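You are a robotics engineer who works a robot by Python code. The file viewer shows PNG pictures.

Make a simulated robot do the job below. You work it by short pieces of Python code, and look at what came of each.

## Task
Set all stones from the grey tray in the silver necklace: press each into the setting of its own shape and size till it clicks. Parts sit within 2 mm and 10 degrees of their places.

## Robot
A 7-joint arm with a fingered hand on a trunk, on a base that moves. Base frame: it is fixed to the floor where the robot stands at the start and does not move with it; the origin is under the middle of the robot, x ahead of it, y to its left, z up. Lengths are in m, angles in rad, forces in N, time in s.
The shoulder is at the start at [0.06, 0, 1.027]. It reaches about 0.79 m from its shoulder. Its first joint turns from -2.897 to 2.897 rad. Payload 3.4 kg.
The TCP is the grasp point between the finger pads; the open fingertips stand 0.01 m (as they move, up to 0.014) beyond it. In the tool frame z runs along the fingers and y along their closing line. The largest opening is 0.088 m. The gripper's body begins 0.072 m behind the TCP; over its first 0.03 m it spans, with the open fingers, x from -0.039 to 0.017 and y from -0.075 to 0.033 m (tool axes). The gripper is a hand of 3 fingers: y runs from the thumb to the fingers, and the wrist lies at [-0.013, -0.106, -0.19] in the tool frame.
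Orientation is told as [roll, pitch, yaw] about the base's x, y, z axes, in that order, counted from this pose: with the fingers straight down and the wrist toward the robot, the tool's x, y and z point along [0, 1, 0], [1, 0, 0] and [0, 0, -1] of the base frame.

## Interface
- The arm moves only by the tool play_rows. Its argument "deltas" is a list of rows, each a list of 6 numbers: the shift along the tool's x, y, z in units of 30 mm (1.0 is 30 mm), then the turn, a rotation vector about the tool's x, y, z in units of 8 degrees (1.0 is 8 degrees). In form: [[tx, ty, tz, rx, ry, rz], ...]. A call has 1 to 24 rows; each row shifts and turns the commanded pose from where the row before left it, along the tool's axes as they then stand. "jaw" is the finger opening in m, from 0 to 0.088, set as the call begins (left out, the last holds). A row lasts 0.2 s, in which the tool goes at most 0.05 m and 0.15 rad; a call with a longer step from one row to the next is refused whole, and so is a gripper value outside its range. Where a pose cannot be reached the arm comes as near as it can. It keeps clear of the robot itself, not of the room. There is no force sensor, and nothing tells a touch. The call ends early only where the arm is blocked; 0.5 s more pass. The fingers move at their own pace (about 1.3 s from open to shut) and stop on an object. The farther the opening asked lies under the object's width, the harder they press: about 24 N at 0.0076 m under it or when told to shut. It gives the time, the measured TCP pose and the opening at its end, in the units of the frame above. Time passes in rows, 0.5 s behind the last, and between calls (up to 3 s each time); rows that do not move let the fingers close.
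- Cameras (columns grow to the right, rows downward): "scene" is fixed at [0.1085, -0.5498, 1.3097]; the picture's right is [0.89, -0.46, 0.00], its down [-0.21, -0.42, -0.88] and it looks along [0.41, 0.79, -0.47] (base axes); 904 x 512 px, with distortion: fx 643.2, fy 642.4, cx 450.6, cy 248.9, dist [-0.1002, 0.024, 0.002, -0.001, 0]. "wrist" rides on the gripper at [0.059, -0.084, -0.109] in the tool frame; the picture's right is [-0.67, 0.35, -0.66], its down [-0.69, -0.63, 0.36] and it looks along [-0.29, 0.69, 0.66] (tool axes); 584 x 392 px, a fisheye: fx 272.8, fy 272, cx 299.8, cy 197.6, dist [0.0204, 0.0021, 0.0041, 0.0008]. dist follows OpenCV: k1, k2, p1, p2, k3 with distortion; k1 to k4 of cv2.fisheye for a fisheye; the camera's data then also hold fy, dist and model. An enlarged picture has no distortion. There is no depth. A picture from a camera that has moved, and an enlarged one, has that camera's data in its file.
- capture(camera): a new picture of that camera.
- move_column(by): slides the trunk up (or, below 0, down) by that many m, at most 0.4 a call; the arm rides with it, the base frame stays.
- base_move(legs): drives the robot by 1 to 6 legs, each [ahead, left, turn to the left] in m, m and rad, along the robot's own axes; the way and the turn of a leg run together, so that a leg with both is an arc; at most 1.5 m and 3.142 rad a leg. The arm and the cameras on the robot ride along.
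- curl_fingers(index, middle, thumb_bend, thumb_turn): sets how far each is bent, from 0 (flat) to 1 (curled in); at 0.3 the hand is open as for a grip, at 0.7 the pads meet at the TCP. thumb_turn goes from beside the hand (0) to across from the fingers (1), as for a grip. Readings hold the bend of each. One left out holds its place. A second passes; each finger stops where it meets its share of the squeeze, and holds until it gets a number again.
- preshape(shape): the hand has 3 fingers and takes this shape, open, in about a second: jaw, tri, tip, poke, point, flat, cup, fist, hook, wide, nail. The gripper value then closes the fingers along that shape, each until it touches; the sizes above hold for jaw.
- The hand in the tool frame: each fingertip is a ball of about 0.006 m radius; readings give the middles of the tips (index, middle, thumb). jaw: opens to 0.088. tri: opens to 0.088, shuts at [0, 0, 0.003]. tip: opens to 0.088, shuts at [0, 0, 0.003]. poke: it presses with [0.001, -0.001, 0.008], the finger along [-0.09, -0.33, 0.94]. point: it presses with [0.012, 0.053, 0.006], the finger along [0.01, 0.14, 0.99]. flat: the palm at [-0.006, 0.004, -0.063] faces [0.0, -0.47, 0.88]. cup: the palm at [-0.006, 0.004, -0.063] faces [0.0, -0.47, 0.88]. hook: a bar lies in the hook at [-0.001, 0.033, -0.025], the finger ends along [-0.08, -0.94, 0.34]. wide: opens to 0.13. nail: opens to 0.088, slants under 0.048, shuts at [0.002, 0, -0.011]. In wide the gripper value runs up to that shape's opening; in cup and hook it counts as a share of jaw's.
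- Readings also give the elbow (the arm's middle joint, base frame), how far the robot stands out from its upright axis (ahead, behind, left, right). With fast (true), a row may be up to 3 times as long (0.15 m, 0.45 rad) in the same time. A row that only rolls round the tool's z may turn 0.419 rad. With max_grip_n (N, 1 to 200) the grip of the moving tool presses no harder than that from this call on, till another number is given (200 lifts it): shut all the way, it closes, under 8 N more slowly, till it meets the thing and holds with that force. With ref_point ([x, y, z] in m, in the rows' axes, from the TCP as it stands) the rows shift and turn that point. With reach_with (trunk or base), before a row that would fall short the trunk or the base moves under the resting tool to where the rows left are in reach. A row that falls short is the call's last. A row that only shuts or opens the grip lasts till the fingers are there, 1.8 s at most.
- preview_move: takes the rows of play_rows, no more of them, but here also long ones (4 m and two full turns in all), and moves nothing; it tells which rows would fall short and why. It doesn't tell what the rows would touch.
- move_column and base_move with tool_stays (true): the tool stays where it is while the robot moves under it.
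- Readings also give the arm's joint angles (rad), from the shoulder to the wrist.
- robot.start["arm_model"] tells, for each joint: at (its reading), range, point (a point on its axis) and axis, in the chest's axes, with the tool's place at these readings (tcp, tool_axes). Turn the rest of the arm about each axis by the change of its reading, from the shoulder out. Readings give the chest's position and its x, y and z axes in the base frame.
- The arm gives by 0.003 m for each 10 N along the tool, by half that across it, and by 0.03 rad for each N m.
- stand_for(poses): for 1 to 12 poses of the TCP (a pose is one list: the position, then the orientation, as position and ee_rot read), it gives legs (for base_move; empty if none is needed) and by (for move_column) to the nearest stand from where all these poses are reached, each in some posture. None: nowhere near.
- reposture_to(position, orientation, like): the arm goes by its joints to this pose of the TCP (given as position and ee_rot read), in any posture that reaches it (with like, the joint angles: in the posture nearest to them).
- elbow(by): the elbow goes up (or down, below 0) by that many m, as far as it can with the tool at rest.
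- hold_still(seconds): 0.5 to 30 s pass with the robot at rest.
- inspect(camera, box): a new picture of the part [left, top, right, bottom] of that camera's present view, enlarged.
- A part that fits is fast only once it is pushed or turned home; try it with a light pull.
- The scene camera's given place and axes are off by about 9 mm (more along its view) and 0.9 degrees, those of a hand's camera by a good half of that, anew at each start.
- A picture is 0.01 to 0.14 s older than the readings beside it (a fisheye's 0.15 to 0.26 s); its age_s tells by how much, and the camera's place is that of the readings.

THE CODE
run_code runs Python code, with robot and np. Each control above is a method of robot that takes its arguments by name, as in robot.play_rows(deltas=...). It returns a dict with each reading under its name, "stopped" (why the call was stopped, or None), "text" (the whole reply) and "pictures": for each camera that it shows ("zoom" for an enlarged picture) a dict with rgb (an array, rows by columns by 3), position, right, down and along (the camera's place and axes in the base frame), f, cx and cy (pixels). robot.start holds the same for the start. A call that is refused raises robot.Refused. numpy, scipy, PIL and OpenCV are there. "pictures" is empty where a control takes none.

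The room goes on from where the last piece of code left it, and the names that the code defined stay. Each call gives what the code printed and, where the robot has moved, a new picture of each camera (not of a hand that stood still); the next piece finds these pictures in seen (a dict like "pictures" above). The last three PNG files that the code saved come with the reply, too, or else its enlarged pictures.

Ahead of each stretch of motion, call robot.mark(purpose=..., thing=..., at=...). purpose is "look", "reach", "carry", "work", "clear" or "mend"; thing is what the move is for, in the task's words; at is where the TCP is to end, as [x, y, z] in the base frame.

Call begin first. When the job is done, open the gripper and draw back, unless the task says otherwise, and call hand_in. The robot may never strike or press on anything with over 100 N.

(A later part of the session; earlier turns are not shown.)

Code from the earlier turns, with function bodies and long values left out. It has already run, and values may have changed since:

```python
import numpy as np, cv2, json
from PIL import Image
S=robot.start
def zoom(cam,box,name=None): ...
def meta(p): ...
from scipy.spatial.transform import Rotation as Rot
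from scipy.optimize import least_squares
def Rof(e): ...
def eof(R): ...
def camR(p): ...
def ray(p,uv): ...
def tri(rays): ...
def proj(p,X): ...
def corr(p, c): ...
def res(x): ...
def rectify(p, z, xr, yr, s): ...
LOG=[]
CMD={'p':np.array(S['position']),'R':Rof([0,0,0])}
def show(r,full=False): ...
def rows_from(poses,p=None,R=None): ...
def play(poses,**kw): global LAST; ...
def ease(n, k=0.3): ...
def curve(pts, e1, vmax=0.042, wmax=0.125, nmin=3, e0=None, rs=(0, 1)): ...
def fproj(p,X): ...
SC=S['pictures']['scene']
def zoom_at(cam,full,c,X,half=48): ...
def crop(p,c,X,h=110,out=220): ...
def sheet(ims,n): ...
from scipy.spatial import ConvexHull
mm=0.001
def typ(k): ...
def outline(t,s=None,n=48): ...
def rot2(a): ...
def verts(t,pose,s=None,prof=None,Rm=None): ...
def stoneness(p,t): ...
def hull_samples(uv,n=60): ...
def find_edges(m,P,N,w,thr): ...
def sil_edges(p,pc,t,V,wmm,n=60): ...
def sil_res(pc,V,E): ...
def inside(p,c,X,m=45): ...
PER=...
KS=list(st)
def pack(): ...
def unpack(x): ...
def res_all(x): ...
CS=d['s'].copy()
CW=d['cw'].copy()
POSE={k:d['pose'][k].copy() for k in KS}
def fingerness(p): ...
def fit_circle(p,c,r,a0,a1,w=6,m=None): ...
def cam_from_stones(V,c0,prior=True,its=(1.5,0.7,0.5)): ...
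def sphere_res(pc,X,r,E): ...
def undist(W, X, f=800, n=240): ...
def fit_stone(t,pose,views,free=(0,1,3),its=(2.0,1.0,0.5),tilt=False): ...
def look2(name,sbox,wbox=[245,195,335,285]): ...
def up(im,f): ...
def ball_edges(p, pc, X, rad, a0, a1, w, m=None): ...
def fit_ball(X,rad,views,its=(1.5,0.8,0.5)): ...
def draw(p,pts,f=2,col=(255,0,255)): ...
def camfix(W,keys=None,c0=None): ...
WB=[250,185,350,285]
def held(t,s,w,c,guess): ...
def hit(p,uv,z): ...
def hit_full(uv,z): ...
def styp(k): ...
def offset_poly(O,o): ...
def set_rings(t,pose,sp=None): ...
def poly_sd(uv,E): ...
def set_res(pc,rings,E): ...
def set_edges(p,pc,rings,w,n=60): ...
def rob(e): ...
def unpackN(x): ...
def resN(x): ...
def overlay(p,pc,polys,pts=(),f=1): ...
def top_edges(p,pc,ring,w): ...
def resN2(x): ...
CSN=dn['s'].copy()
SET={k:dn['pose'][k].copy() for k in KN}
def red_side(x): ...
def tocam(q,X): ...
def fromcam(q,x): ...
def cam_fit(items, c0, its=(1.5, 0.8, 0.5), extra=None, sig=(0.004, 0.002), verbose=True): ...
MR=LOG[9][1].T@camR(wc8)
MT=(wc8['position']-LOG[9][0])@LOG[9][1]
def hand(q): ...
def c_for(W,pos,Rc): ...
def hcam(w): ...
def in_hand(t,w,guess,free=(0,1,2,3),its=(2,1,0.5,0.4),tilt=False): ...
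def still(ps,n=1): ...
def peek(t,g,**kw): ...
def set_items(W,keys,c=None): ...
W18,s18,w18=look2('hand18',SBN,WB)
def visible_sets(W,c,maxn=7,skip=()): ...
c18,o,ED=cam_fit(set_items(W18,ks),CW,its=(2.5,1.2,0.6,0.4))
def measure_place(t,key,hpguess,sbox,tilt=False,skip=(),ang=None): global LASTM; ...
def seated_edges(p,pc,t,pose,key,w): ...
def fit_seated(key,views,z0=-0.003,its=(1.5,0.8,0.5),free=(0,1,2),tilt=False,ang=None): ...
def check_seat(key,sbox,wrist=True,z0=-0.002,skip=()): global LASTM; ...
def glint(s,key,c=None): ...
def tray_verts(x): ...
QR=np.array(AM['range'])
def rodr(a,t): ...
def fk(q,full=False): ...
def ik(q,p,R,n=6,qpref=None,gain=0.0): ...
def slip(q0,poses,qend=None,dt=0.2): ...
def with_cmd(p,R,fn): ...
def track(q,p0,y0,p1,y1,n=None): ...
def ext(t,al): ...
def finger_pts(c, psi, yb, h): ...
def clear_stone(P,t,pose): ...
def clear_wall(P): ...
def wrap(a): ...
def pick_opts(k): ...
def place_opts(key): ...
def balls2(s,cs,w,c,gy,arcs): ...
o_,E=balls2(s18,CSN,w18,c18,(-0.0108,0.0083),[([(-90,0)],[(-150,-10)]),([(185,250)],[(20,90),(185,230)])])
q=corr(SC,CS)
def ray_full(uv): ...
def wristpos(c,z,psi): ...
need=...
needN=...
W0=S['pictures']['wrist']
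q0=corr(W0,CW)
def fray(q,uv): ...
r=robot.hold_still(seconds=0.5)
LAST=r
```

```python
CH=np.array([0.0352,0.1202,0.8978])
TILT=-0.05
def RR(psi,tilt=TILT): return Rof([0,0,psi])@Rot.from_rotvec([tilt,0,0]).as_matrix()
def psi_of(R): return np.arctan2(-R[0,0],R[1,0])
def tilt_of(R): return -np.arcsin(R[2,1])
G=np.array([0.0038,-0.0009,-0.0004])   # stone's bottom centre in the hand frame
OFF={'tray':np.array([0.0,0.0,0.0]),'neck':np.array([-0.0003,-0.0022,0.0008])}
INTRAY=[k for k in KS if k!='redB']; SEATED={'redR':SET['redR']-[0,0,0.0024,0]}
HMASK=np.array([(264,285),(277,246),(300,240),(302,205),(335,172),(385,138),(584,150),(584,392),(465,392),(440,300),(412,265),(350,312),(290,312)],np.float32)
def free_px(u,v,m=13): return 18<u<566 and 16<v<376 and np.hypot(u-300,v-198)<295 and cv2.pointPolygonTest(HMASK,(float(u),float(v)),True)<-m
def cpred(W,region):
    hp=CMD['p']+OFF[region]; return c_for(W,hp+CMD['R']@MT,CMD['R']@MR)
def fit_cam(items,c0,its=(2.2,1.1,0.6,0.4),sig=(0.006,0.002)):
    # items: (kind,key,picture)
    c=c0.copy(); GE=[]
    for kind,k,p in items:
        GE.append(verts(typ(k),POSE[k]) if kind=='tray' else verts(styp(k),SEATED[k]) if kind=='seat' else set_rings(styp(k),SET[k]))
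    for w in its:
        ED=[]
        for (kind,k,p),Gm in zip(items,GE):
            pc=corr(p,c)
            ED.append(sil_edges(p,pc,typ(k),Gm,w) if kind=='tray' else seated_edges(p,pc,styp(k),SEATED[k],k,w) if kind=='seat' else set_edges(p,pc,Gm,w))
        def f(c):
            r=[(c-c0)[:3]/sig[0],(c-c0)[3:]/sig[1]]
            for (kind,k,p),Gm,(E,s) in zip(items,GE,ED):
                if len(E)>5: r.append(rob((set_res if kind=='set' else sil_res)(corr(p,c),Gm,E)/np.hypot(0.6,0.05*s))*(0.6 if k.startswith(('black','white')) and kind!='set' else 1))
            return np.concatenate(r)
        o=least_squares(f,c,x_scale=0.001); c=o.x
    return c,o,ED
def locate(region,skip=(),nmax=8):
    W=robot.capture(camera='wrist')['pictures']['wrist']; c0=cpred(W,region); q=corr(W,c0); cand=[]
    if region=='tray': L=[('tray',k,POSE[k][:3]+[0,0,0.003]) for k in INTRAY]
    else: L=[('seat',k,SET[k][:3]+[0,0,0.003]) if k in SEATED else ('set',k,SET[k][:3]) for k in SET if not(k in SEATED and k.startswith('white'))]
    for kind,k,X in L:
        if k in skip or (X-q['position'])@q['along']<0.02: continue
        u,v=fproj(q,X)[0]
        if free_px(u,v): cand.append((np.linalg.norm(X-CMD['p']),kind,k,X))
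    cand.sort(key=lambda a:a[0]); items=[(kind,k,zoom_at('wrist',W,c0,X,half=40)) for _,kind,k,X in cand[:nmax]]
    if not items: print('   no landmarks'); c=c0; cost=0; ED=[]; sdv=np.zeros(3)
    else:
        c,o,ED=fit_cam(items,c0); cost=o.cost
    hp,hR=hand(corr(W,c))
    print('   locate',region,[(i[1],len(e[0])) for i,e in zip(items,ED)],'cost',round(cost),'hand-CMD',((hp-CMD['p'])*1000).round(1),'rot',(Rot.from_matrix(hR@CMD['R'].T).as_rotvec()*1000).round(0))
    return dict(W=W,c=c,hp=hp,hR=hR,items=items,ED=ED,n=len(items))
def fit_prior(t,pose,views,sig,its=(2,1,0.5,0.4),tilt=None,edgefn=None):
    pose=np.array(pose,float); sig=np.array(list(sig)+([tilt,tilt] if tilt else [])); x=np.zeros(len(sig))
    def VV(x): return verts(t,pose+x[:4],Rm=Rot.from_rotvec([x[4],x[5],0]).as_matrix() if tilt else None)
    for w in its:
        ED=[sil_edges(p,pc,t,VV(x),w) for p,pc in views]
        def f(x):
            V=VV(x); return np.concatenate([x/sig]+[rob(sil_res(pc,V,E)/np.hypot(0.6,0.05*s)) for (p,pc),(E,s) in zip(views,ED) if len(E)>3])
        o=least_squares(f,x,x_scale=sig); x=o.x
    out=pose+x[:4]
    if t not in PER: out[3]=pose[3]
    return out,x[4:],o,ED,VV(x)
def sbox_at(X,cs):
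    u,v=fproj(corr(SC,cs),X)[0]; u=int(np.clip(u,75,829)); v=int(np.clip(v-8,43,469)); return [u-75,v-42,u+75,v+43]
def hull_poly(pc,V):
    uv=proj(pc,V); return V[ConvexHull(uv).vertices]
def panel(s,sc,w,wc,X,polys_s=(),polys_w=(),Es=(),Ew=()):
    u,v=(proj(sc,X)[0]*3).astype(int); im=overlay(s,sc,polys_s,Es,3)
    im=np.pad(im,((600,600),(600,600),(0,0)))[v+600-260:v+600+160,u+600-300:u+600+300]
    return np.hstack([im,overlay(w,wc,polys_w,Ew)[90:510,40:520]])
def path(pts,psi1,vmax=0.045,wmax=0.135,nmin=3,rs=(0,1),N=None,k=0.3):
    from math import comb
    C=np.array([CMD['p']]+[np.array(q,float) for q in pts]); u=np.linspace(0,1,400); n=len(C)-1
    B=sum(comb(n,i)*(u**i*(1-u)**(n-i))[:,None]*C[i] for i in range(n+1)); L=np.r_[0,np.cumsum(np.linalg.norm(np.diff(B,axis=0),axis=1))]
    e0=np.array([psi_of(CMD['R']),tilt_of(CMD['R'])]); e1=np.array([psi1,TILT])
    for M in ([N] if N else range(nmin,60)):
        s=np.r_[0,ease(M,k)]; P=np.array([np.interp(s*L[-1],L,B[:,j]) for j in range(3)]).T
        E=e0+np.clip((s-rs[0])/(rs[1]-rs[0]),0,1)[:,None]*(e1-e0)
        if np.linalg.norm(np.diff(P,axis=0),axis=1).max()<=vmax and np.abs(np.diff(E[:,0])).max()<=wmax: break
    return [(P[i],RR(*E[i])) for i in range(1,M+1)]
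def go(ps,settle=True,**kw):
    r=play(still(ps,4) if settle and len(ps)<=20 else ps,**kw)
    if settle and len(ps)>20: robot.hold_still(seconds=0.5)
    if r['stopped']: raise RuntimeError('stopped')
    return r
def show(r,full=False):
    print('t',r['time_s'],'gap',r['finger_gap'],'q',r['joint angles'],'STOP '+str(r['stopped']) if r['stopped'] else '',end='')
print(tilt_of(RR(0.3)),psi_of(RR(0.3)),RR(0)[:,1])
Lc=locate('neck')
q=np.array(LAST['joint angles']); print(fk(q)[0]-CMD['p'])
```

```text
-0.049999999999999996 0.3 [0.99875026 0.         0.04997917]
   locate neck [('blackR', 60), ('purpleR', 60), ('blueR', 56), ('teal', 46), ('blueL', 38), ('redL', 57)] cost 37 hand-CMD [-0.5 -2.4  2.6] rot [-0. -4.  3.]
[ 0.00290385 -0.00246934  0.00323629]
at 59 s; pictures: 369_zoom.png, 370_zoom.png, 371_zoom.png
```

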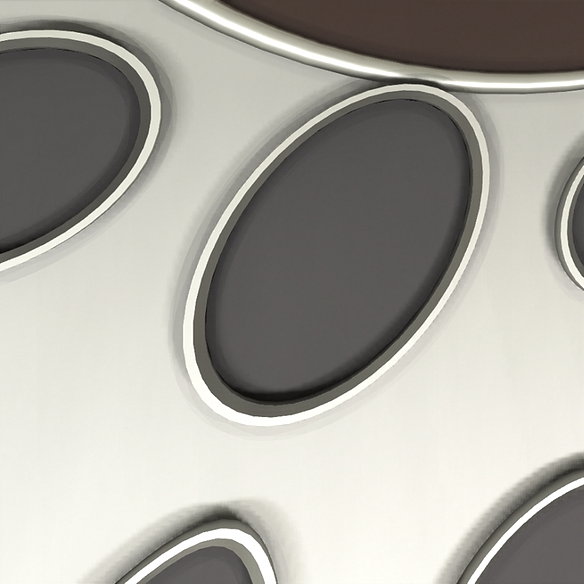

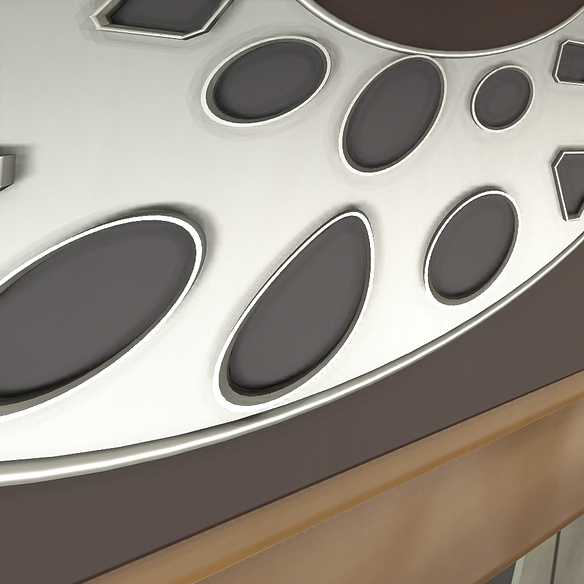

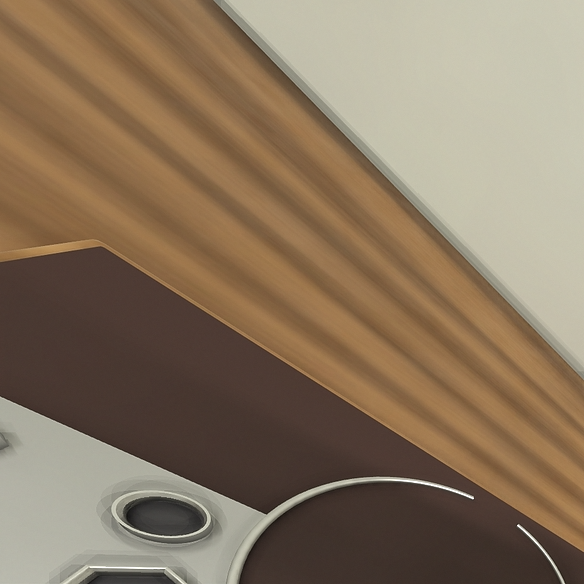

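```python
OFF['neck']=Lc['hp']-CMD['p']; OFF['tray']=np.array([0.0,0.0,0.0018])
JOB={}; JAW=[0.001]
NAME={'orange':'orange rectangular stone','yellow':'yellow square stone','black':'black square stone','teal':'teal oval stone','purple':'purple oval stone','brown':'brown drop stone','pink':'pink hexagonal stone','white':'white triangular stone','green':'green round stone','blue':'blue round stone','red':'small round red stone'}
def setup(k,psi_deg,key,psi2_deg):
    t=typ(k); o=min(pick_opts(k),key=lambda o:abs(wrap(o['psi']-np.radians(psi_deg)))); al=o['al']
    if t in PER:
        c=[SET[key][3]+al+j*PER[t] for j in range(int(round(2*np.pi/PER[t])))]; psi2=wrap(min(c,key=lambda a:abs(wrap(a-np.radians(psi2_deg))))); psi=o['psi']
    else: psi,psi2=np.radians(psi_deg),np.radians(psi2_deg); al=0
    JOB.clear(); JOB.update(k=k,t=t,key=key,al=al,psi=psi,psi2=psi2,w=o['w'],coff=ext(t,al)[1] if t in PER else np.zeros(2))
    print(k,'->',key,'psi',np.degrees([psi,psi2]).round(1),'w',round(o['w']*1000,1),'wall',round(o['wall']*1000,1),'tray nbrs',[(j,round(v*1000,1)) for j,v in o['cl'].items() if v<0.002 and j in INTRAY])
def pinch_pt(pose): return np.r_[pose[:2]+rot2(pose[3])@JOB['coff'],pose[2]]
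def approach(jaw=None,h=0.0085,lift=0.03):
    k=JOB['k']; R=RR(JOB['psi']); fin=pinch_pt(POSE[k])-R@G-OFF['tray']; tgt=fin+[0,0,h]; p0=CMD['p'].copy()
    zt=0.862; a=np.r_[p0[:2],zt]; b=np.r_[tgt[:2],zt]
    ps=path([a,a+[0,0,0.01],a*0.6+b*0.4+[0,0,0.01],b,np.r_[tgt[:2],0.85],tgt],JOB['psi'],vmax=0.046,rs=(0.04,0.93),k=0.33)
    robot.mark(purpose='reach',thing=NAME[JOB['t']],at=fin.tolist())
    kw={} if jaw is None else {'jaw':float(jaw)}
    if jaw is not None: JAW[0]=jaw
    JOB['n_app']=len(ps); return go(ps,**kw)
def look_pick(save=True):
    k,t=JOB['k'],JOB['t']; L=locate('tray'); w=zoom('wrist',WB); s=zoom('scene',sbox_at(POSE[k][:3],CS)); wc,sc=corr(w,L['c']),corr(s,CS)
    pr,_,o,ED,V=fit_prior(t,POSE[k],[(w,wc),(s,sc)],[0.002,0.002,0.0003,0.1],its=(1.5,0.8,0.4))
    print('   stone-map',((pr-POSE[k])[:3]*1000).round(2),round(np.degrees(pr[3]-POSE[k][3]),1),[len(e[0]) for e in ED],round(o.cost,1))
    JOB.update(pose=pr,L=L,err=pinch_pt(pr)-(L['hp']+L['hR']@G),dpsi=wrap(pr[3]+JOB['al']-psi_of(L['hR'])) if t in PER else 0.0)
    print('   to go',(JOB['err']*1000).round(2),'dpsi',round(np.degrees(JOB['dpsi']),1))
    JOB['im']=panel(s,sc,w,wc,pr[:3],Es=[ED[1][0]],Ew=[ED[0][0]])
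    if save: Image.fromarray(JOB['im']).save('a.png')
setup('orangeB',25,'orangeR',7)
r=approach(jaw=0.023,h=0.0105); print(JOB['n_app'])
look_pick()
```

```text
orangeB -> orangeR psi [25.4  7.5] w 19.8 wall 28.0 tray nbrs []
t 63.3 gap 0.0229 q [0.377, 0.675, -0.442, 1.33, 1.045, 1.1, -1.604]    meas-cmd mm [ 0.9 -1.5  1.2] rot [-0.005   0.004   0.0022]
17
   locate tray [('blackB', 56), ('purpleB', 54), ('whiteB', 59), ('pinkB', 60), ('whiteA', 43), ('blackA', 57), ('redA', 56), ('yellowA', 60)] cost 23 hand-CMD [-0.  -3.3  1. ] rot [-4. -1. -2.]
   stone-map [-0.07 -0.06  0.07] 0.1 [53, 23] 1.6
   to go [-0.05  3.22 -9.66] dpsi 0.2
at 63 s; pictures: scene, wrist, a.png
```

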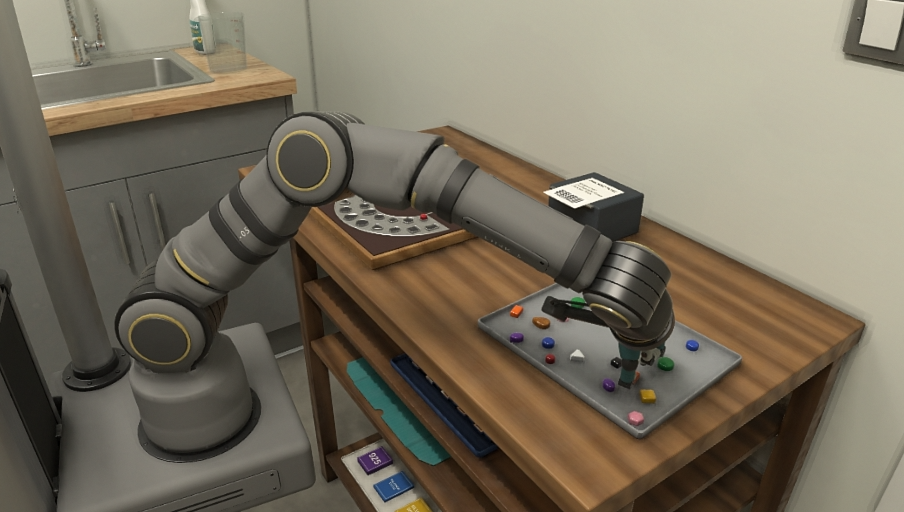

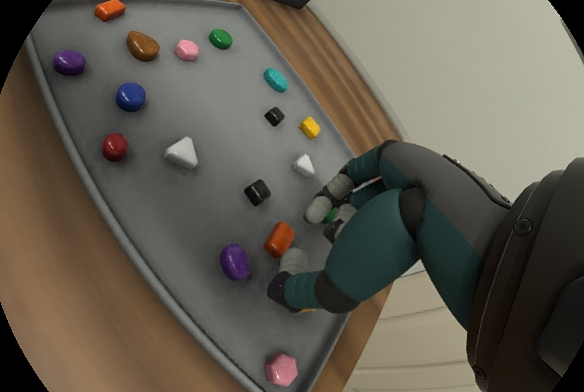

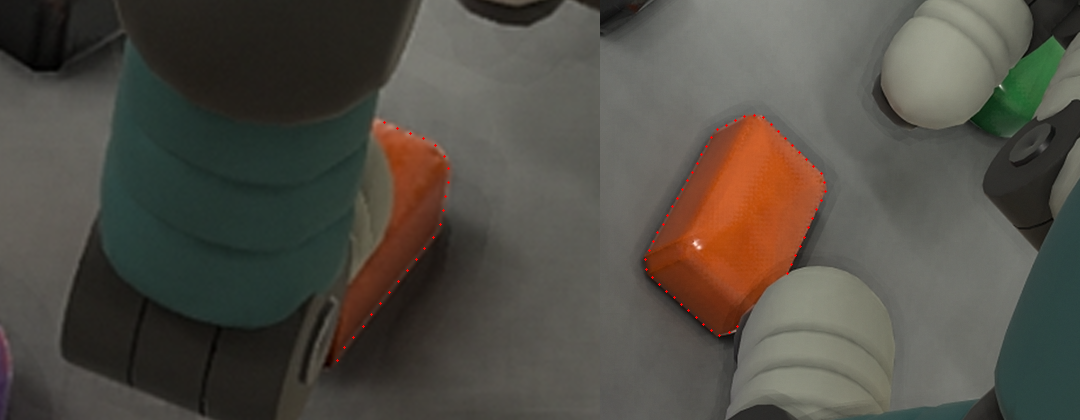

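```python
def setG():
    global G
    w=JOB['w']*1000; G=np.array([3.9-0.04*(w-12),-0.9+0.16*(w-12),-0.5])*mm
def descend(jaw=None,dz=0.0):
    L=JOB['L']; err=pinch_pt(JOB['pose'])-(L['hp']+L['hR']@G)+[0,0,dz]; p0=CMD['p'].copy(); psi=psi_of(CMD['R'])+(JOB['dpsi'] if abs(JOB['dpsi'])>0.02 else 0); R=RR(psi)
    OFF['tray']=L['hp']-CMD['p']; err=err+(CMD['R']-R)@G
    ps=[(p0+err*[0.8,0.8,0.25],R),(p0+err*[1,1,0.72],R),(p0+err,R)]
    kw={} if jaw is None else {'jaw':float(jaw)}
    if jaw is not None: JAW[0]=jaw
    go(ps,**kw); look_pick(False); OFF['tray']=JOB['L']['hp']-CMD['p']
    e=JOB['err']@JOB['L']['hR']; print('   in tool axes',(e*1000).round(2)); return e
def held_w(t,guess,sig,its=(1.5,0.8,0.5,0.4)):
    # guess: (position in hand frame, angle to the pinch line); wrist picture only, level in the commanded attitude
    w=zoom('wrist',WB); R=CMD['R']; wc=corr(w,c_for(w,R@MT,R@MR))
    pr,tl,o,ED,V=fit_prior(t,np.r_[R@guess[0],guess[1]+psi_of(R)],[(w,wc)],sig,its=its)
    return (pr[:3]@R,wrap(pr[3]-psi_of(R))),overlay(w,wc,[],[ED[0][0]])[90:510,40:520],len(ED[0][0]),o.cost
def grip(force=3):
    L=JOB['L']; t=JOB['t']
    r=play([(CMD['p'],CMD['R'])],jaw=0.0,max_grip_n=force); JAW[0]=0
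    g=((JOB['pose'][:3]-L['hp'])@L['hR'],JOB['pose'][3]-psi_of(L['hR']))
    h,im,n,cost=held_w(t,g,[0.0015,0.0015,0.0002,0.1]); JOB['held']=h; JOB['im2']=im; JOB['gap']=r['finger_gap']
    print('   before',(g[0]*1000).round(2),round(np.degrees(wrap(g[1]+JOB['al'])),1),'gripped',(h[0]*1000).round(2),round(np.degrees(wrap(h[1]+JOB['al'])),1),n,round(cost,1))
setG(); e=descend()
if abs(e[0])<0.0012 and abs(e[1])<0.002 and abs(e[2])<0.0008:
    grip(); Image.fromarray(np.hstack([JOB['im'],JOB['im2']])).save('a.png')
else: Image.fromarray(JOB['im']).save('a.png')
```

```text
t 64.8 gap 0.0229 q [0.349, 0.681, -0.468, 1.367, 1.079, 1.086, -1.635]    meas-cmd mm [-0.3 -1.7  2.2] rot [-0.003   0.004   0.0022]
   locate tray [('blackB', 57), ('purpleB', 42), ('whiteB', 52), ('pinkB', 60), ('whiteA', 43), ('blackA', 57), ('redA', 54), ('yellowA', 60)] cost 23 hand-CMD [-0.1 -2.1  0.8] rot [-4. -0. -2.]
   stone-map [-0.05 -0.07  0.07] 0.1 [44, 27] 1.2
   to go [ 0.11 -1.25  0.19] dpsi 0.2
   in tool axes [-1.18 -0.42 -0.21]
t 66.0 gap 0.0152 q [0.349, 0.681, -0.468, 1.367, 1.079, 1.086, -1.634]    meas-cmd mm [-0.3 -1.7  2.3] rot [-0.003   0.004   0.0022]
   before [ 2.41 -0.07 -0.71] 0.2 gripped [ 2.44  0.07 -0.77] 1.6 41 2.0
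at 66 s; pictures: scene, wrist, a.png
```

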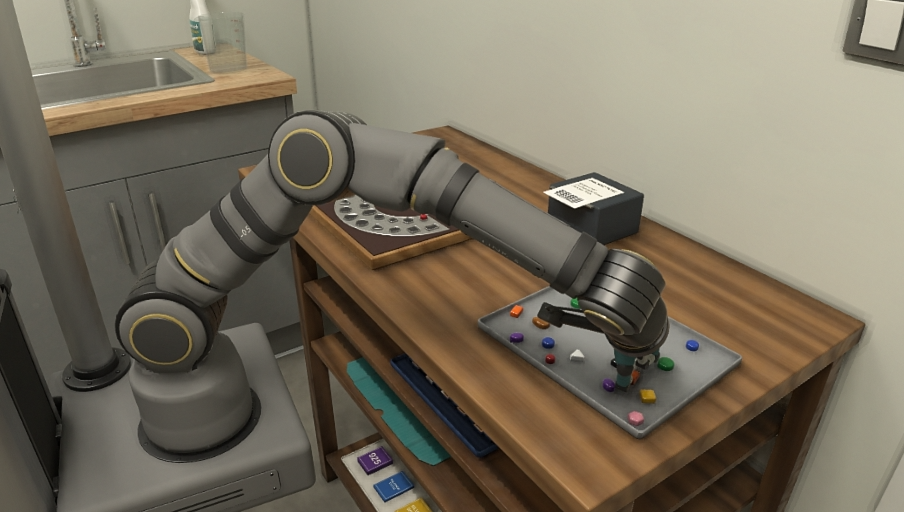

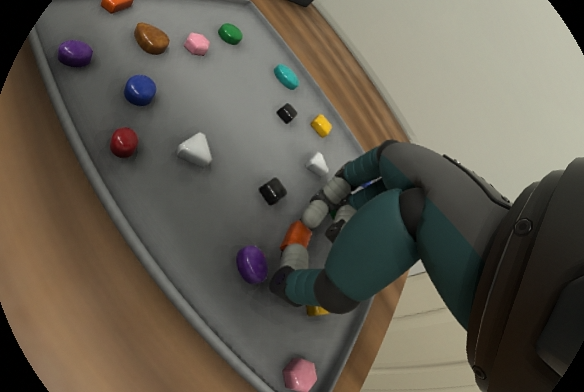

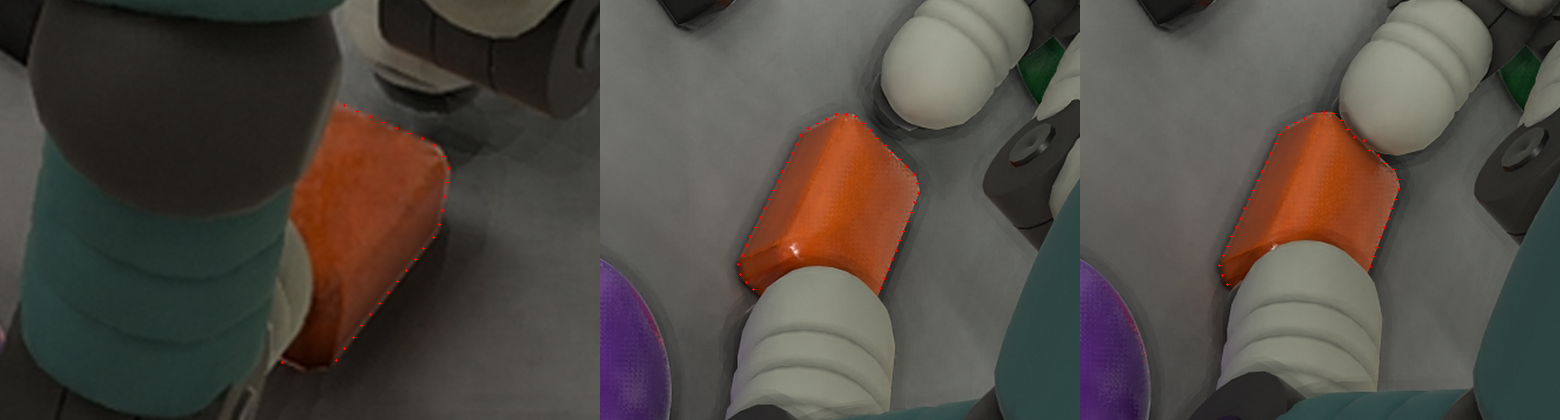

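```python
robot.mark(purpose='carry',thing=NAME[JOB['t']],at=SET[JOB['key']][:3].tolist())
p0=CMD['p'].copy(); go([(p0+[0,0,z],CMD['R']) for z in (0.004,0.011,0.015)])
h,im,n,cost=held_w(JOB['t'],JOB['held'],[0.001,0.001,0.001,0.1]); print('   lifted',(h[0]*1000).round(2),round(np.degrees(wrap(h[1]+JOB['al'])),1),n,round(cost,1)); JOB['held']=h
Image.fromarray(np.hstack([JOB['im2'],im])).save('a.png')
def carry_path(N=None,hover=0.004,lift=None):
    key=JOB['key']; h=JOB['held']; psi2=JOB['psi2']-(wrap(h[1]+JOB['al']) if JOB['t'] in PER else 0); R=RR(psi2)
    fin=SET[key][:3]-R@h[0]-OFF['neck']; tgt=fin+[0,0,hover]; p0=CMD['p'].copy(); zt=0.862
    a=np.r_[p0[:2],zt-0.012]; b=np.r_[tgt[:2],zt]
    return path([a,a+[0,0,0.012],a*0.5+b*0.5+[0,0,0.012],b+[0,0,0.003],b,tgt],psi2,rs=(0.05,0.94),N=N,k=0.25),fin
for N in (14,20,24):
    ps,fin=carry_path(N); Sl,qs=slip(np.array(LAST['joint angles']),[(CMD['p'],CMD['R'])]+ps); print(N,Sl.round(3),qs[-1].round(2))
print(np.array([q for q,Q in carry_path(20)[0]]).round(3))
```

```text
t 67.5 gap 0.0151 q [0.347, 0.661, -0.475, 1.347, 1.058, 1.108, -1.602]    meas-cmd mm [-0.1 -2.4  0. ] rot [-0.003   0.004   0.0022]
   lifted [ 2.67 -0.33 -1.01] 1.8 41 2.7
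14 [-0.067  0.058  0.094] [-0.61  0.11 -0.1   2.04 -0.65  0.43  0.94]
20 [-0.047  0.04   0.067] [-0.61  0.11 -0.09  2.04 -0.66  0.43  0.94]
24 [-0.04   0.034  0.056] [-0.6   0.11 -0.09  2.04 -0.66  0.43  0.95]
[[ 0.569 -0.115  0.82 ]
 [ 0.569 -0.114  0.829]
 [ 0.567 -0.104  0.84 ]
 [ 0.564 -0.083  0.848]
 [ 0.56  -0.056  0.853]
 [ 0.556 -0.025  0.856]
 [ 0.551  0.005  0.859]
 [ 0.546  0.036  0.86 ]
 [ 0.542  0.067  0.861]
 [ 0.537  0.098  0.862]
 [ 0.533  0.129  0.863]
 [ 0.528  0.159  0.863]
 [ 0.524  0.19   0.862]
 [ 0.519  0.221  0.861]
 [ 0.514  0.252  0.86 ]
 [ 0.51   0.279  0.856]
 [ 0.507  0.3    0.851]
 [ 0.506  0.312  0.842]
 [ 0.505  0.314  0.833]
 [ 0.505  0.314  0.83 ]]
at 68 s; pictures: scene, wrist, a.png
```

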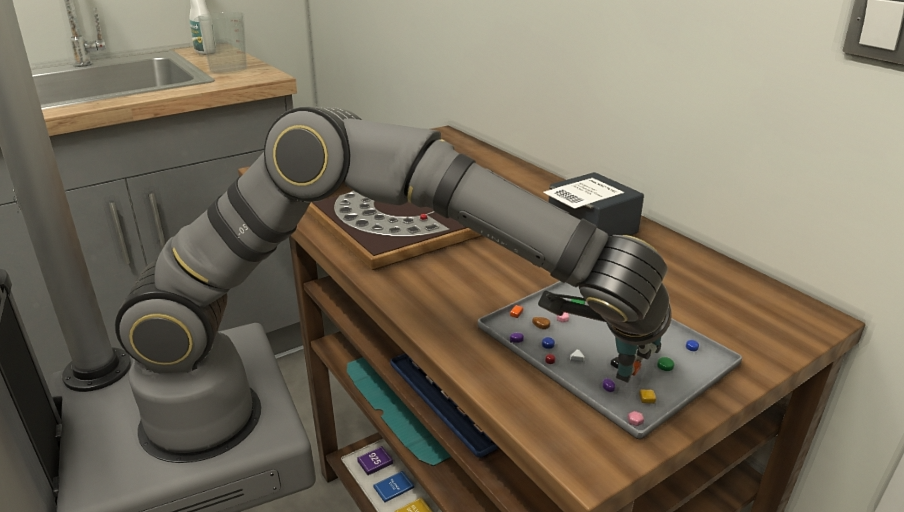

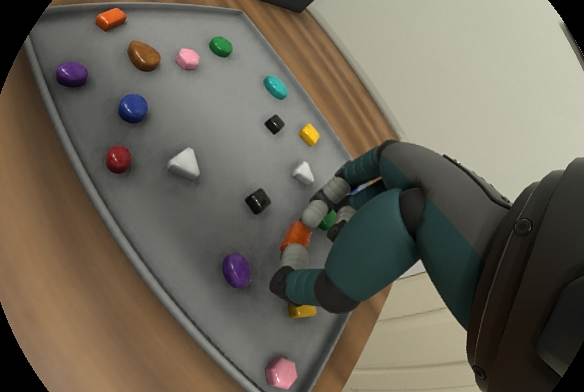

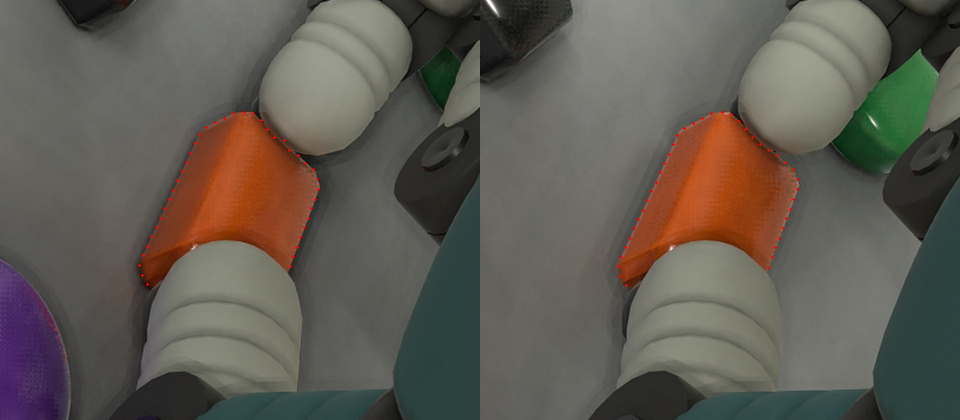

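```python
def look_place(save=True,tilt=None):
    key,t=JOB['key'],JOB['t']; L=locate('neck',skip=(key,)); w=zoom('wrist',WB); s=zoom('scene',sbox_at(SET[key][:3],CSN)); wc,sc=corr(w,L['c']),corr(s,CSN)
    h=JOB['held']; g=np.r_[L['hp']+L['hR']@h[0],h[1]+psi_of(L['hR'])]
    pr,tl,o,ED,V=fit_prior(t,g,[(w,wc),(s,sc)],[0.001,0.001,0.001,0.1],its=(1.8,1,0.5,0.4),tilt=tilt)
    JOB['held']=((pr[:3]-L['hp'])@L['hR'],wrap(pr[3]-psi_of(L['hR']))); JOB['L']=L; JOB['pr']=pr
    JOB['perr']=(pr-SET[key])[:3]; JOB['aerr']=((pr[3]-SET[key][3]+PER[t]/2)%PER[t]-PER[t]/2) if t in PER else 0.0
    print('   stone-setting',(JOB['perr']*1000).round(2),'ang',round(np.degrees(JOB['aerr']),1),'tilt',tl.round(3),'held',(JOB['held'][0]*1000).round(2),'was',(h[0]*1000).round(2),[len(e[0]) for e in ED],round(o.cost,1))
    JOB['im']=panel(s,sc,w,wc,SET[key][:3],Es=[ED[1][0]],Ew=[ED[0][0]],polys_w=set_rings(t,SET[key])[:1]); JOB['s'],JOB['w_']=s,w
    if save: Image.fromarray(JOB['im']).save('a.png')
def carry(N=20,hover=0.004):
    ps,fin=carry_path(N,hover); robot.mark(purpose='carry',thing=NAME[JOB['t']],at=(fin-[0,0,0.0024]).tolist())
    if JOB['k'] in INTRAY: INTRAY.remove(JOB['k'])
    Sl,qs=slip(np.array(LAST['joint angles']),[(CMD['p'],CMD['R'])]+ps); print('   model',Sl.round(3),'max dq',np.abs(np.diff(qs,axis=0)).max().round(2),'margin',np.minimum(qs-QR[:,0],QR[:,1]-qs).min().round(2))
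    r=go(ps); return r
carry(); look_place(tilt=0.05)
```

```text
model [-0.047  0.04   0.067] max dq 0.3 margin 0.49
t 72.4 gap 0.0144 q [-0.55, 0.099, -0.035, 2.035, -0.66, 0.433, 0.941]    meas-cmd mm [-1.5 -1.2  2. ] rot [-0.002  -0.005   0.0005]
   locate neck [('redR', 33), ('pinkR', 52), ('purpleR', 56), ('blackR', 60), ('whiteR', 59), ('blueR', 56), ('greenR', 49), ('teal', 57)] cost 44 hand-CMD [-1.9 -2.   2.2] rot [ 1. -4.  2.]
   stone-setting [-1.38  0.23  3.23] ang -2.4 tilt [-0.155 -0.035] held [ 2.54 -0.36 -0.65] was [ 2.67 -0.33 -1.01] [38, 47] 13.7
at 72 s; pictures: scene, wrist, a.png
```

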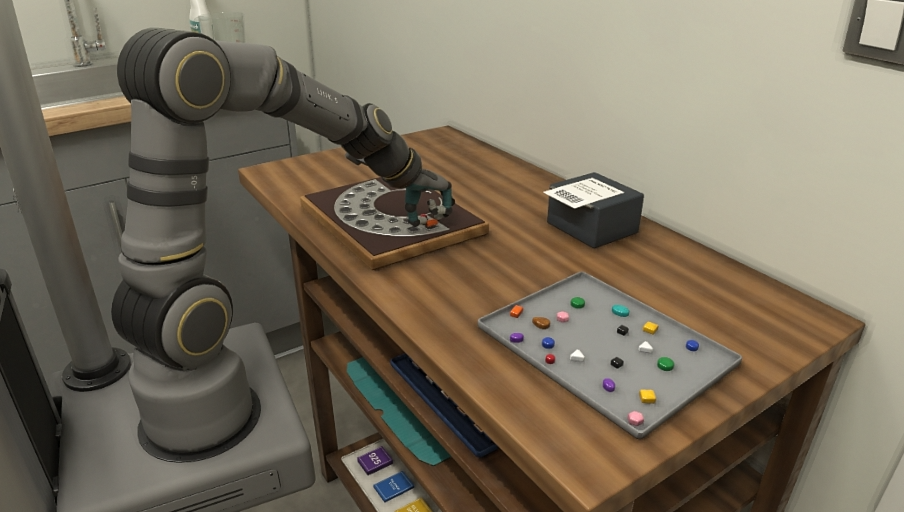

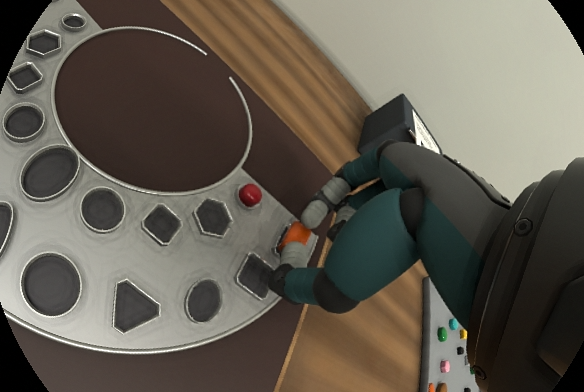

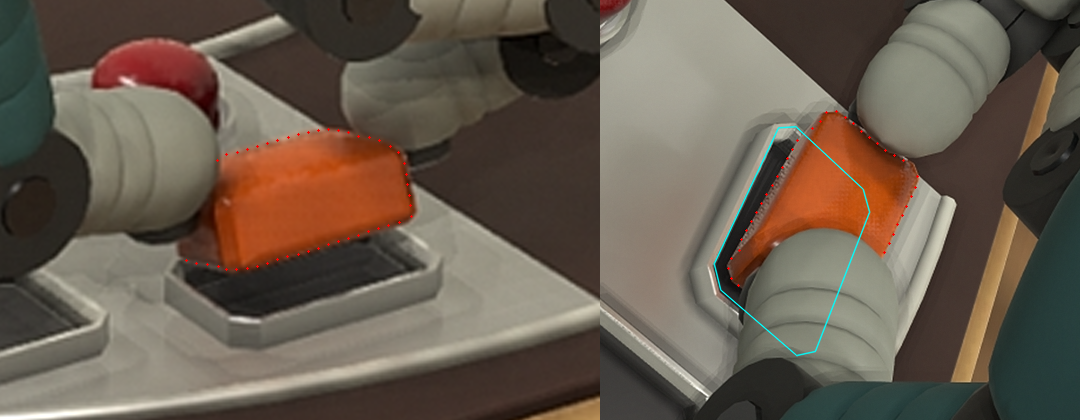

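```python
L=JOB['L']; s,w=JOB['s'],JOB['w_']; wc,sc=corr(w,L['c']),corr(s,CSN)
pr,tl,o,ED,V=fit_prior('orange',JOB['pr'],[(w,wc),(s,sc)],[0.003,0.003,0.003,0.2],its=(1.8,1,0.7,0.5,0.4),tilt=0.4)
print((pr-SET['orangeR'])*[1000,1000,1000,57.3],tl,o.cost,((pr[:3]-L['hp'])@L['hR']*1000).round(2))
n=len(V)//3
Image.fromarray(up(panel(s,sc,w,wc,SET['orangeR'][:3],polys_s=[V[:n],V[n:2*n]],polys_w=[V[:n],V[n:2*n]]),1.5)).save('a.png')
Image.fromarray(np.hstack([im,w['rgb'][90:510,40:520]])).save('b.png'); print(LOG[-2][2]['fingertips'],LOG[-1][2]['fingertips'],LOG[-2][2]['bend'],LOG[-1][2]['bend'])
```

```text
[-1.06221829  0.06135971  3.12626473 -2.77952189] [-0.20817091 -0.05471249] 7.845673089199605 [ 2.34 -0.06 -0.53]
[[0.0033, 0.0129, -0.0101], [-0.0068, -0.003, -0.0441], [0.0019, -0.0151, -0.0117]] [[0.003, 0.0123, -0.0106], [-0.0068, -0.003, -0.0441], [0.0029, -0.0151, -0.012]] [0.72, 0.97, 0.5, 1.0] [0.73, 0.97, 0.5, 1.0]
at 72 s; pictures: a.png, b.png
```

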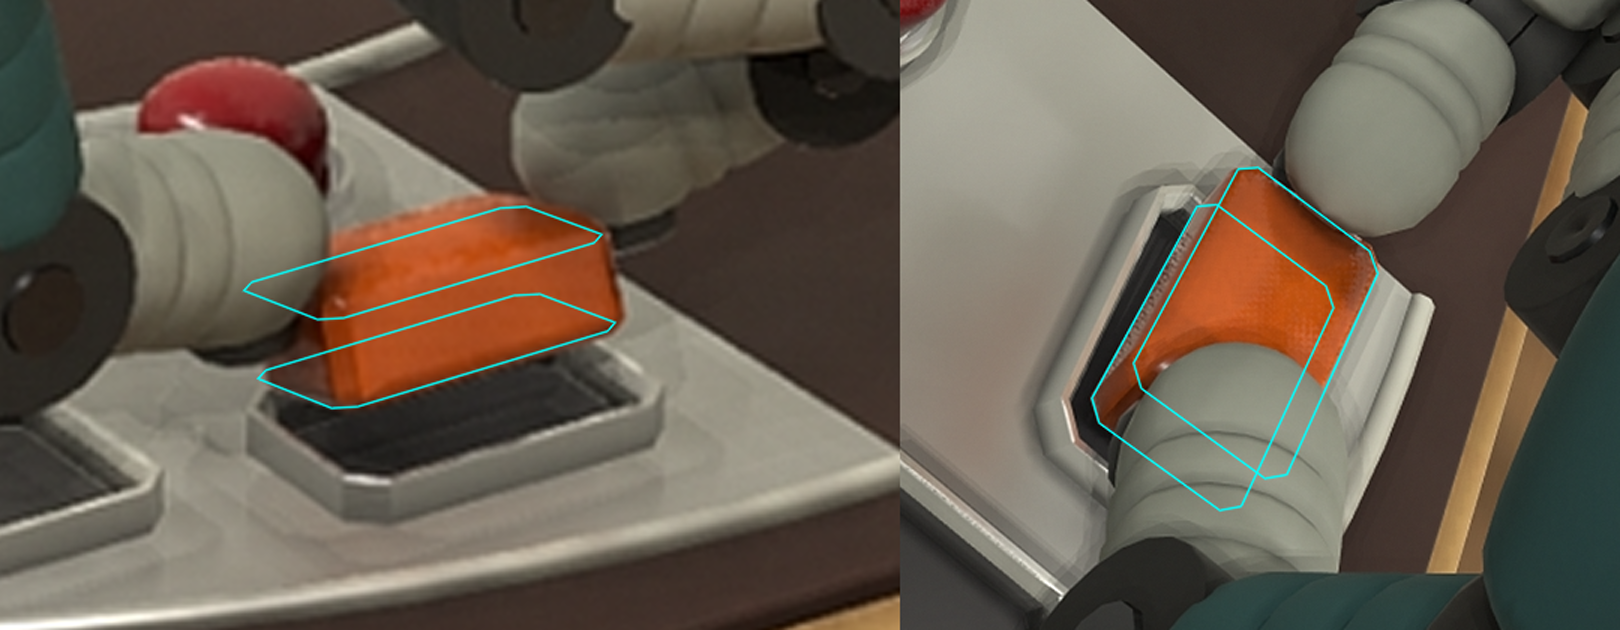

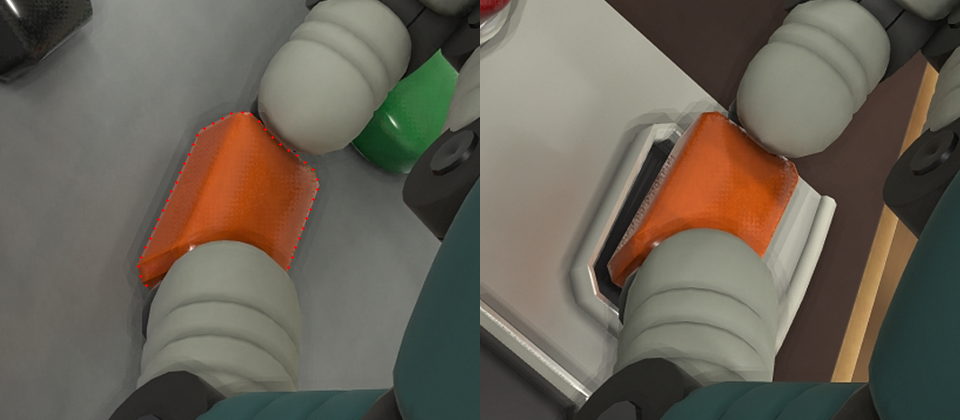

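```python
def insert(perr,aerr,over=0.0008,bias=(0,0)):
    p0=CMD['p'].copy(); R0_=CMD['R']; R=RR(psi_of(R0_)-(aerr if abs(aerr)>0.015 else 0)); h=JOB['held'][0]
    dl=np.array([-perr[0]+bias[0],-perr[1]+bias[1],-(perr[2]+0.0024+over)])+(R0_-R)@h
    z1=-max(perr[2]-0.0018,0.0005)/dl[2]
    ps=[(p0+dl*[1,1,z1],R),(p0+dl*[1,1,z1+(1-z1)*0.35],R),(p0+dl*[1,1,z1+(1-z1)*0.75],R),(p0+dl,R)]
    robot.mark(purpose='work',thing=NAME[JOB['t']],at=(p0+dl).tolist()); return go(ps)
def look_seat(save=True,z0=-0.0024,name='a.png',wrist=True):
    key,t=JOB['key'],JOB['t']; L=locate('neck',skip=(key,)); w=zoom('wrist',WB); s=zoom('scene',sbox_at(SET[key][:3],CSN)); wc,sc=corr(w,L['c']),corr(s,CSN)
    free=(0,1,2,3) if t in PER else (0,1,2)
    x,o,ED=fit_seated(key,[(s,sc),(w,wc)],z0,free=free,tilt=True,its=(1.2,0.7,0.4))
    print('   seat',((x[:3]+[0,0,z0])*1000).round(2),'ang',np.degrees(x[3]).round(1) if t in PER else '','tilt',x[-2:].round(3),[len(e[0]) for e in ED],round(o.cost,1),'hand over rim',((L['hp']-SET[key][:3])*1000).round(1))
    V=verts(t,SET[key]-[0,0,0.0024,0]); n=len(V)//3
    JOB['im']=panel(s,sc,w,wc,SET[key][:3],polys_s=[V[2*n:]],polys_w=[V[2*n:]]); JOB['s'],JOB['w_'],JOB['L']=s,w,L
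    if save: Image.fromarray(JOB['im']).save(name)
    return x
JOB['held']=((pr[:3]-L['hp'])@L['hR'],wrap(pr[3]-psi_of(L['hR'])))
OFF['neck']=L['hp']-CMD['p']
insert((pr-SET['orangeR'])[:3],np.radians(-2.4),bias=(0.00005,-0.0004))
x=look_seat(); Image.fromarray(up(JOB['im'],1.5)).save('a.png'); s_in=JOB['s']
```

```text
t 74.1 gap 0.0144 q [-0.529, 0.11, -0.031, 2.04, -0.625, 0.391, 0.866]    meas-cmd mm [ 1.8 -0.7  3.9] rot [-0.002  -0.007   0.0046]
   locate neck [('redR', 33), ('pinkR', 55), ('purpleR', 55), ('blackR', 59), ('whiteR', 58), ('blueR', 56), ('greenR', 48), ('teal', 57)] cost 50 hand-CMD [-0.9 -2.2  4.5] rot [-2. -5.  2.]
   seat [ 0.48  0.15 -0.51] ang 2.9 tilt [-0.023 -0.014] [24, 19] 4.4 hand over rim [ 1.5 -2.9 -1.4]
at 74 s; pictures: scene, wrist, a.png
```

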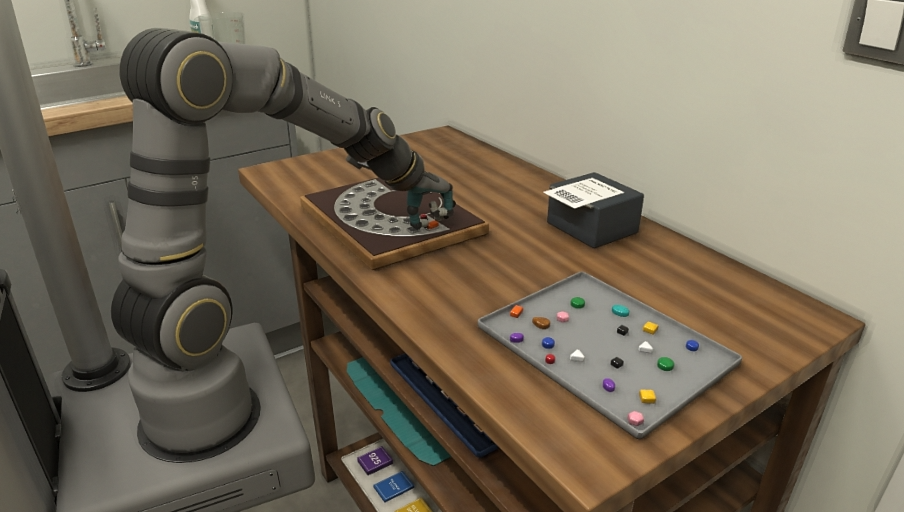

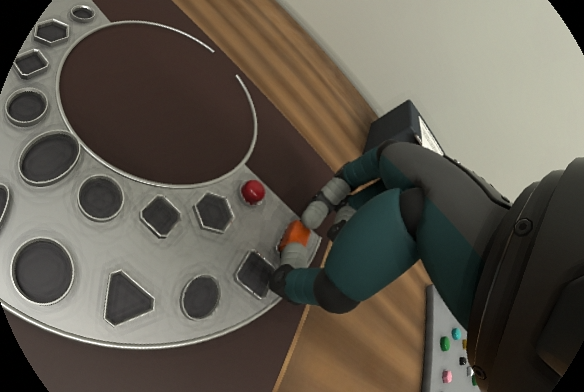

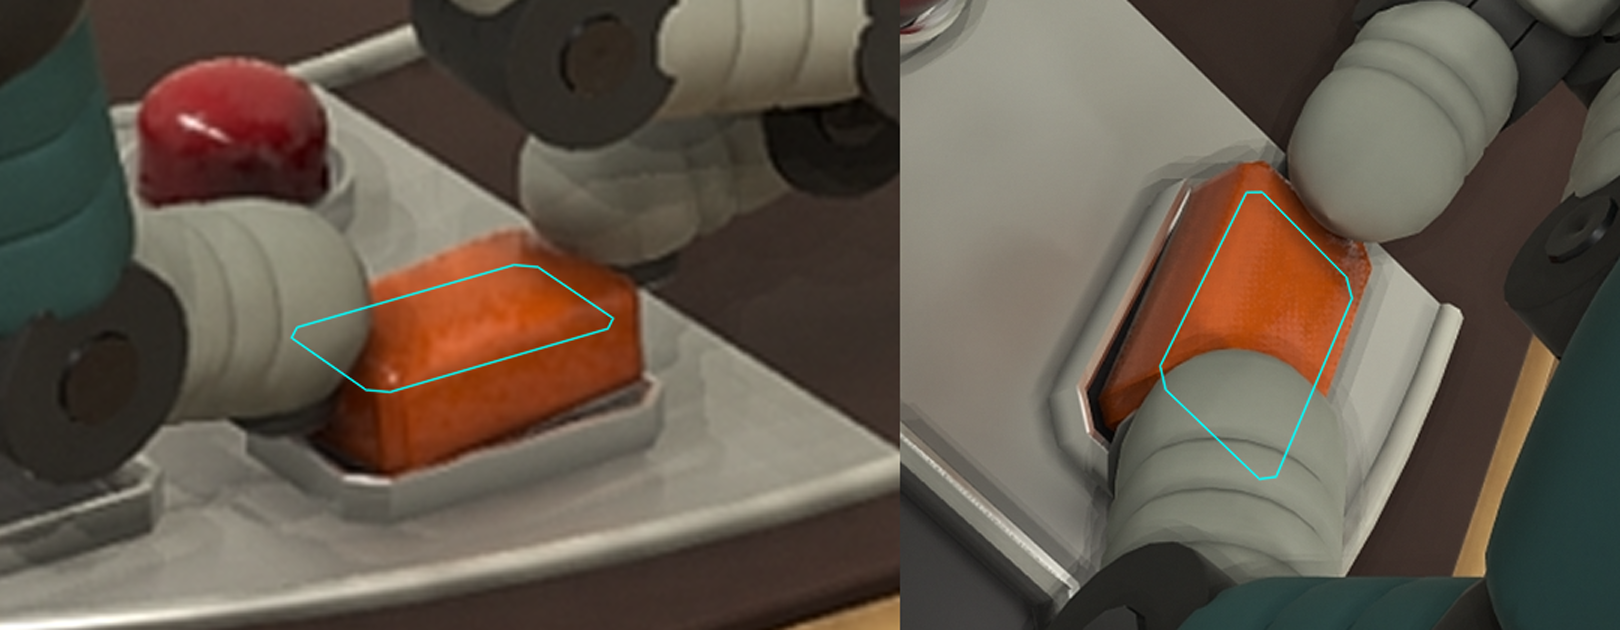

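```python
L=JOB['L']; s,w=JOB['s'],JOB['w_']; wc,sc=corr(w,L['c']),corr(s,CSN)
pr,tl,o,ED,V=fit_prior('orange',SET['orangeR']+[0.0012,0,-0.0003,0.03],[(w,wc),(s,sc)],[0.003,0.003,0.003,0.2],its=(1.2,0.8,0.5,0.4),tilt=0.4)
print((pr-SET['orangeR'])*[1000,1000,1000,57.3],tl,o.cost,((pr[:3]-L['hp'])@L['hR']*1000).round(2))
n=len(V)//3
Image.fromarray(up(panel(s,sc,w,wc,SET['orangeR'][:3],polys_s=[V[:n],V[2*n:]],polys_w=[V[:n],V[2*n:]]),1.5)).save('a.png')
for Lg in LOG[-7:]:
    p,R,J=fk(np.array(Lg[2]['joint angles'])); print(Lg[2]['time_s'],Lg[2]['joint angles'],'fk-cmd',((p-Lg[0])*1000).round(1),'read-cmd',((Lg[2]['position']-Lg[0])*1000).round(1))
```

```text
[ 0.78318295  0.04749472 -0.44941007  4.72593824] [-0.05311891 -0.06349105] 5.034151629075896 [ 3.01 -0.2  -0.98]
52.3 [-0.862, 0.848, -0.073, 1.3, -0.735, 0.81, 1.555] fk-cmd [  37.7  117.7 -127.3] read-cmd [ 0.9 -1.   0.8]
63.3 [0.377, 0.675, -0.442, 1.33, 1.045, 1.1, -1.604] fk-cmd [ 1.4 -3.   3.1] read-cmd [ 0.9 -1.5  1.2]
64.8 [0.349, 0.681, -0.468, 1.367, 1.079, 1.086, -1.635] fk-cmd [ 1.2 -1.2  1.9] read-cmd [-0.3 -1.7  2.2]
66.0 [0.349, 0.681, -0.468, 1.367, 1.079, 1.086, -1.634] fk-cmd [ 1.2 -1.1  2. ] read-cmd [-0.3 -1.7  2.3]
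67.5 [0.347, 0.661, -0.475, 1.347, 1.058, 1.108, -1.602] fk-cmd [ 1.4 -1.8  2.5] read-cmd [-0.1 -2.4  0. ]
72.4 [-0.55, 0.099, -0.035, 2.035, -0.66, 0.433, 0.941] fk-cmd [ 1.3 -1.3  3.5] read-cmd [-1.5 -1.2  2. ]
74.1 [-0.529, 0.11, -0.031, 2.04, -0.625, 0.391, 0.866] fk-cmd [ 2.3 -1.1  4.6] read-cmd [ 1.8 -0.7  3.9]
at 74 s; pictures: a.png
```

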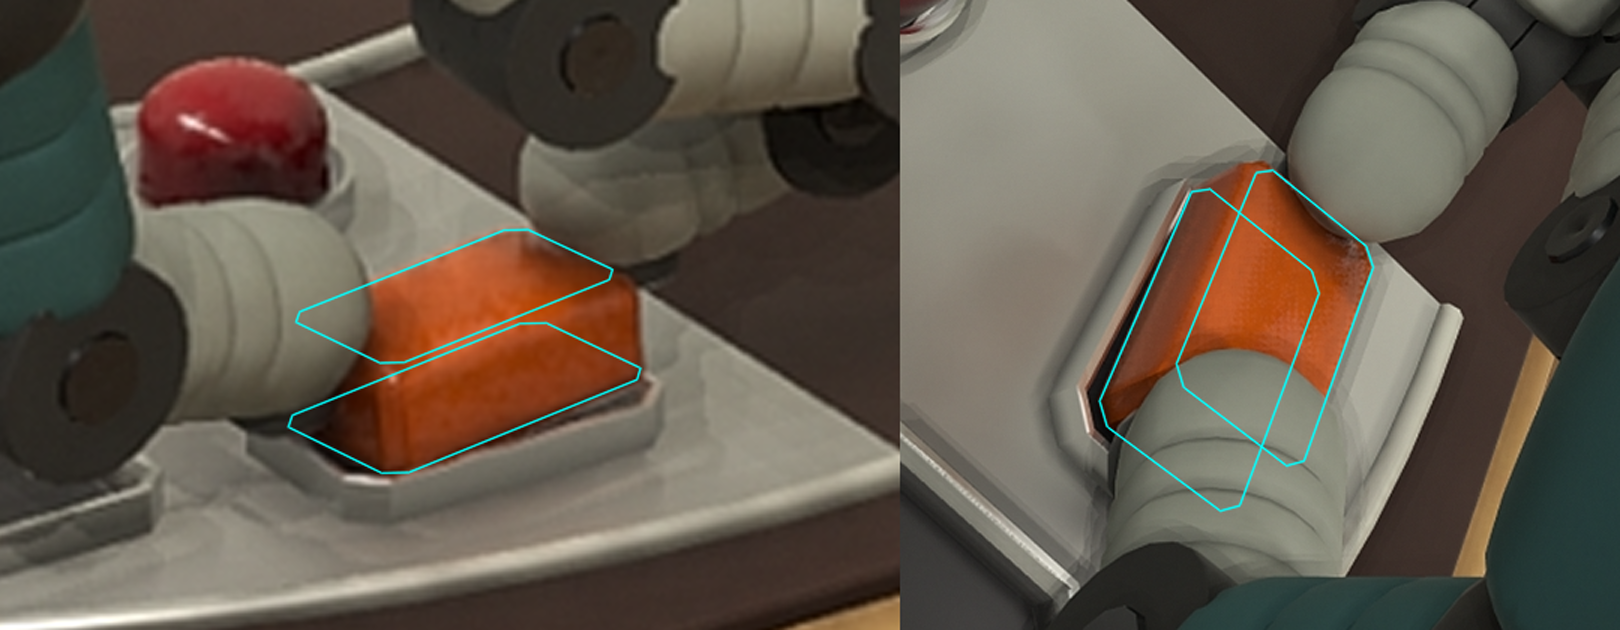

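```python
JOB['held']=((pr[:3]-L['hp'])@L['hR'],wrap(pr[3]-psi_of(L['hR'])))
p0=CMD['p'].copy(); R0_=CMD['R']; R=RR(psi_of(R0_)-np.radians(4.0)); dl=np.array([-0.0006,0,0.0036])+(R0_-R)@JOB['held'][0]
robot.mark(purpose='mend',thing=NAME[JOB['t']],at=(p0+dl).tolist())
go([(p0+[0,0,0.003],R0_),(p0+dl,R)])
look_place(tilt=0.3); Image.fromarray(up(JOB['im'],1.5)).save('a.png')
```

```text
t 75.4 gap 0.0119 q [-0.562, 0.113, -0.042, 2.026, -0.693, 0.449, 1.0]    meas-cmd mm [ 0.1 -1.1  2.5] rot [ 0.     -0.006  -0.0016]
   locate neck [('redR', 32), ('pinkR', 51), ('purpleR', 57), ('blackR', 60), ('whiteR', 58), ('blueR', 55), ('greenR', 44), ('teal', 57)] cost 45 hand-CMD [-0.8 -1.8  2.5] rot [ 1. -2. -0.]
   stone-setting [0.38 0.21 0.03] ang 1.3 tilt [-0.026  0.065] held [ 2.71 -0.24  0.22] was [ 3.01 -0.2  -0.98] [33, 45] 5.2
at 75 s; pictures: scene, wrist, a.png
```

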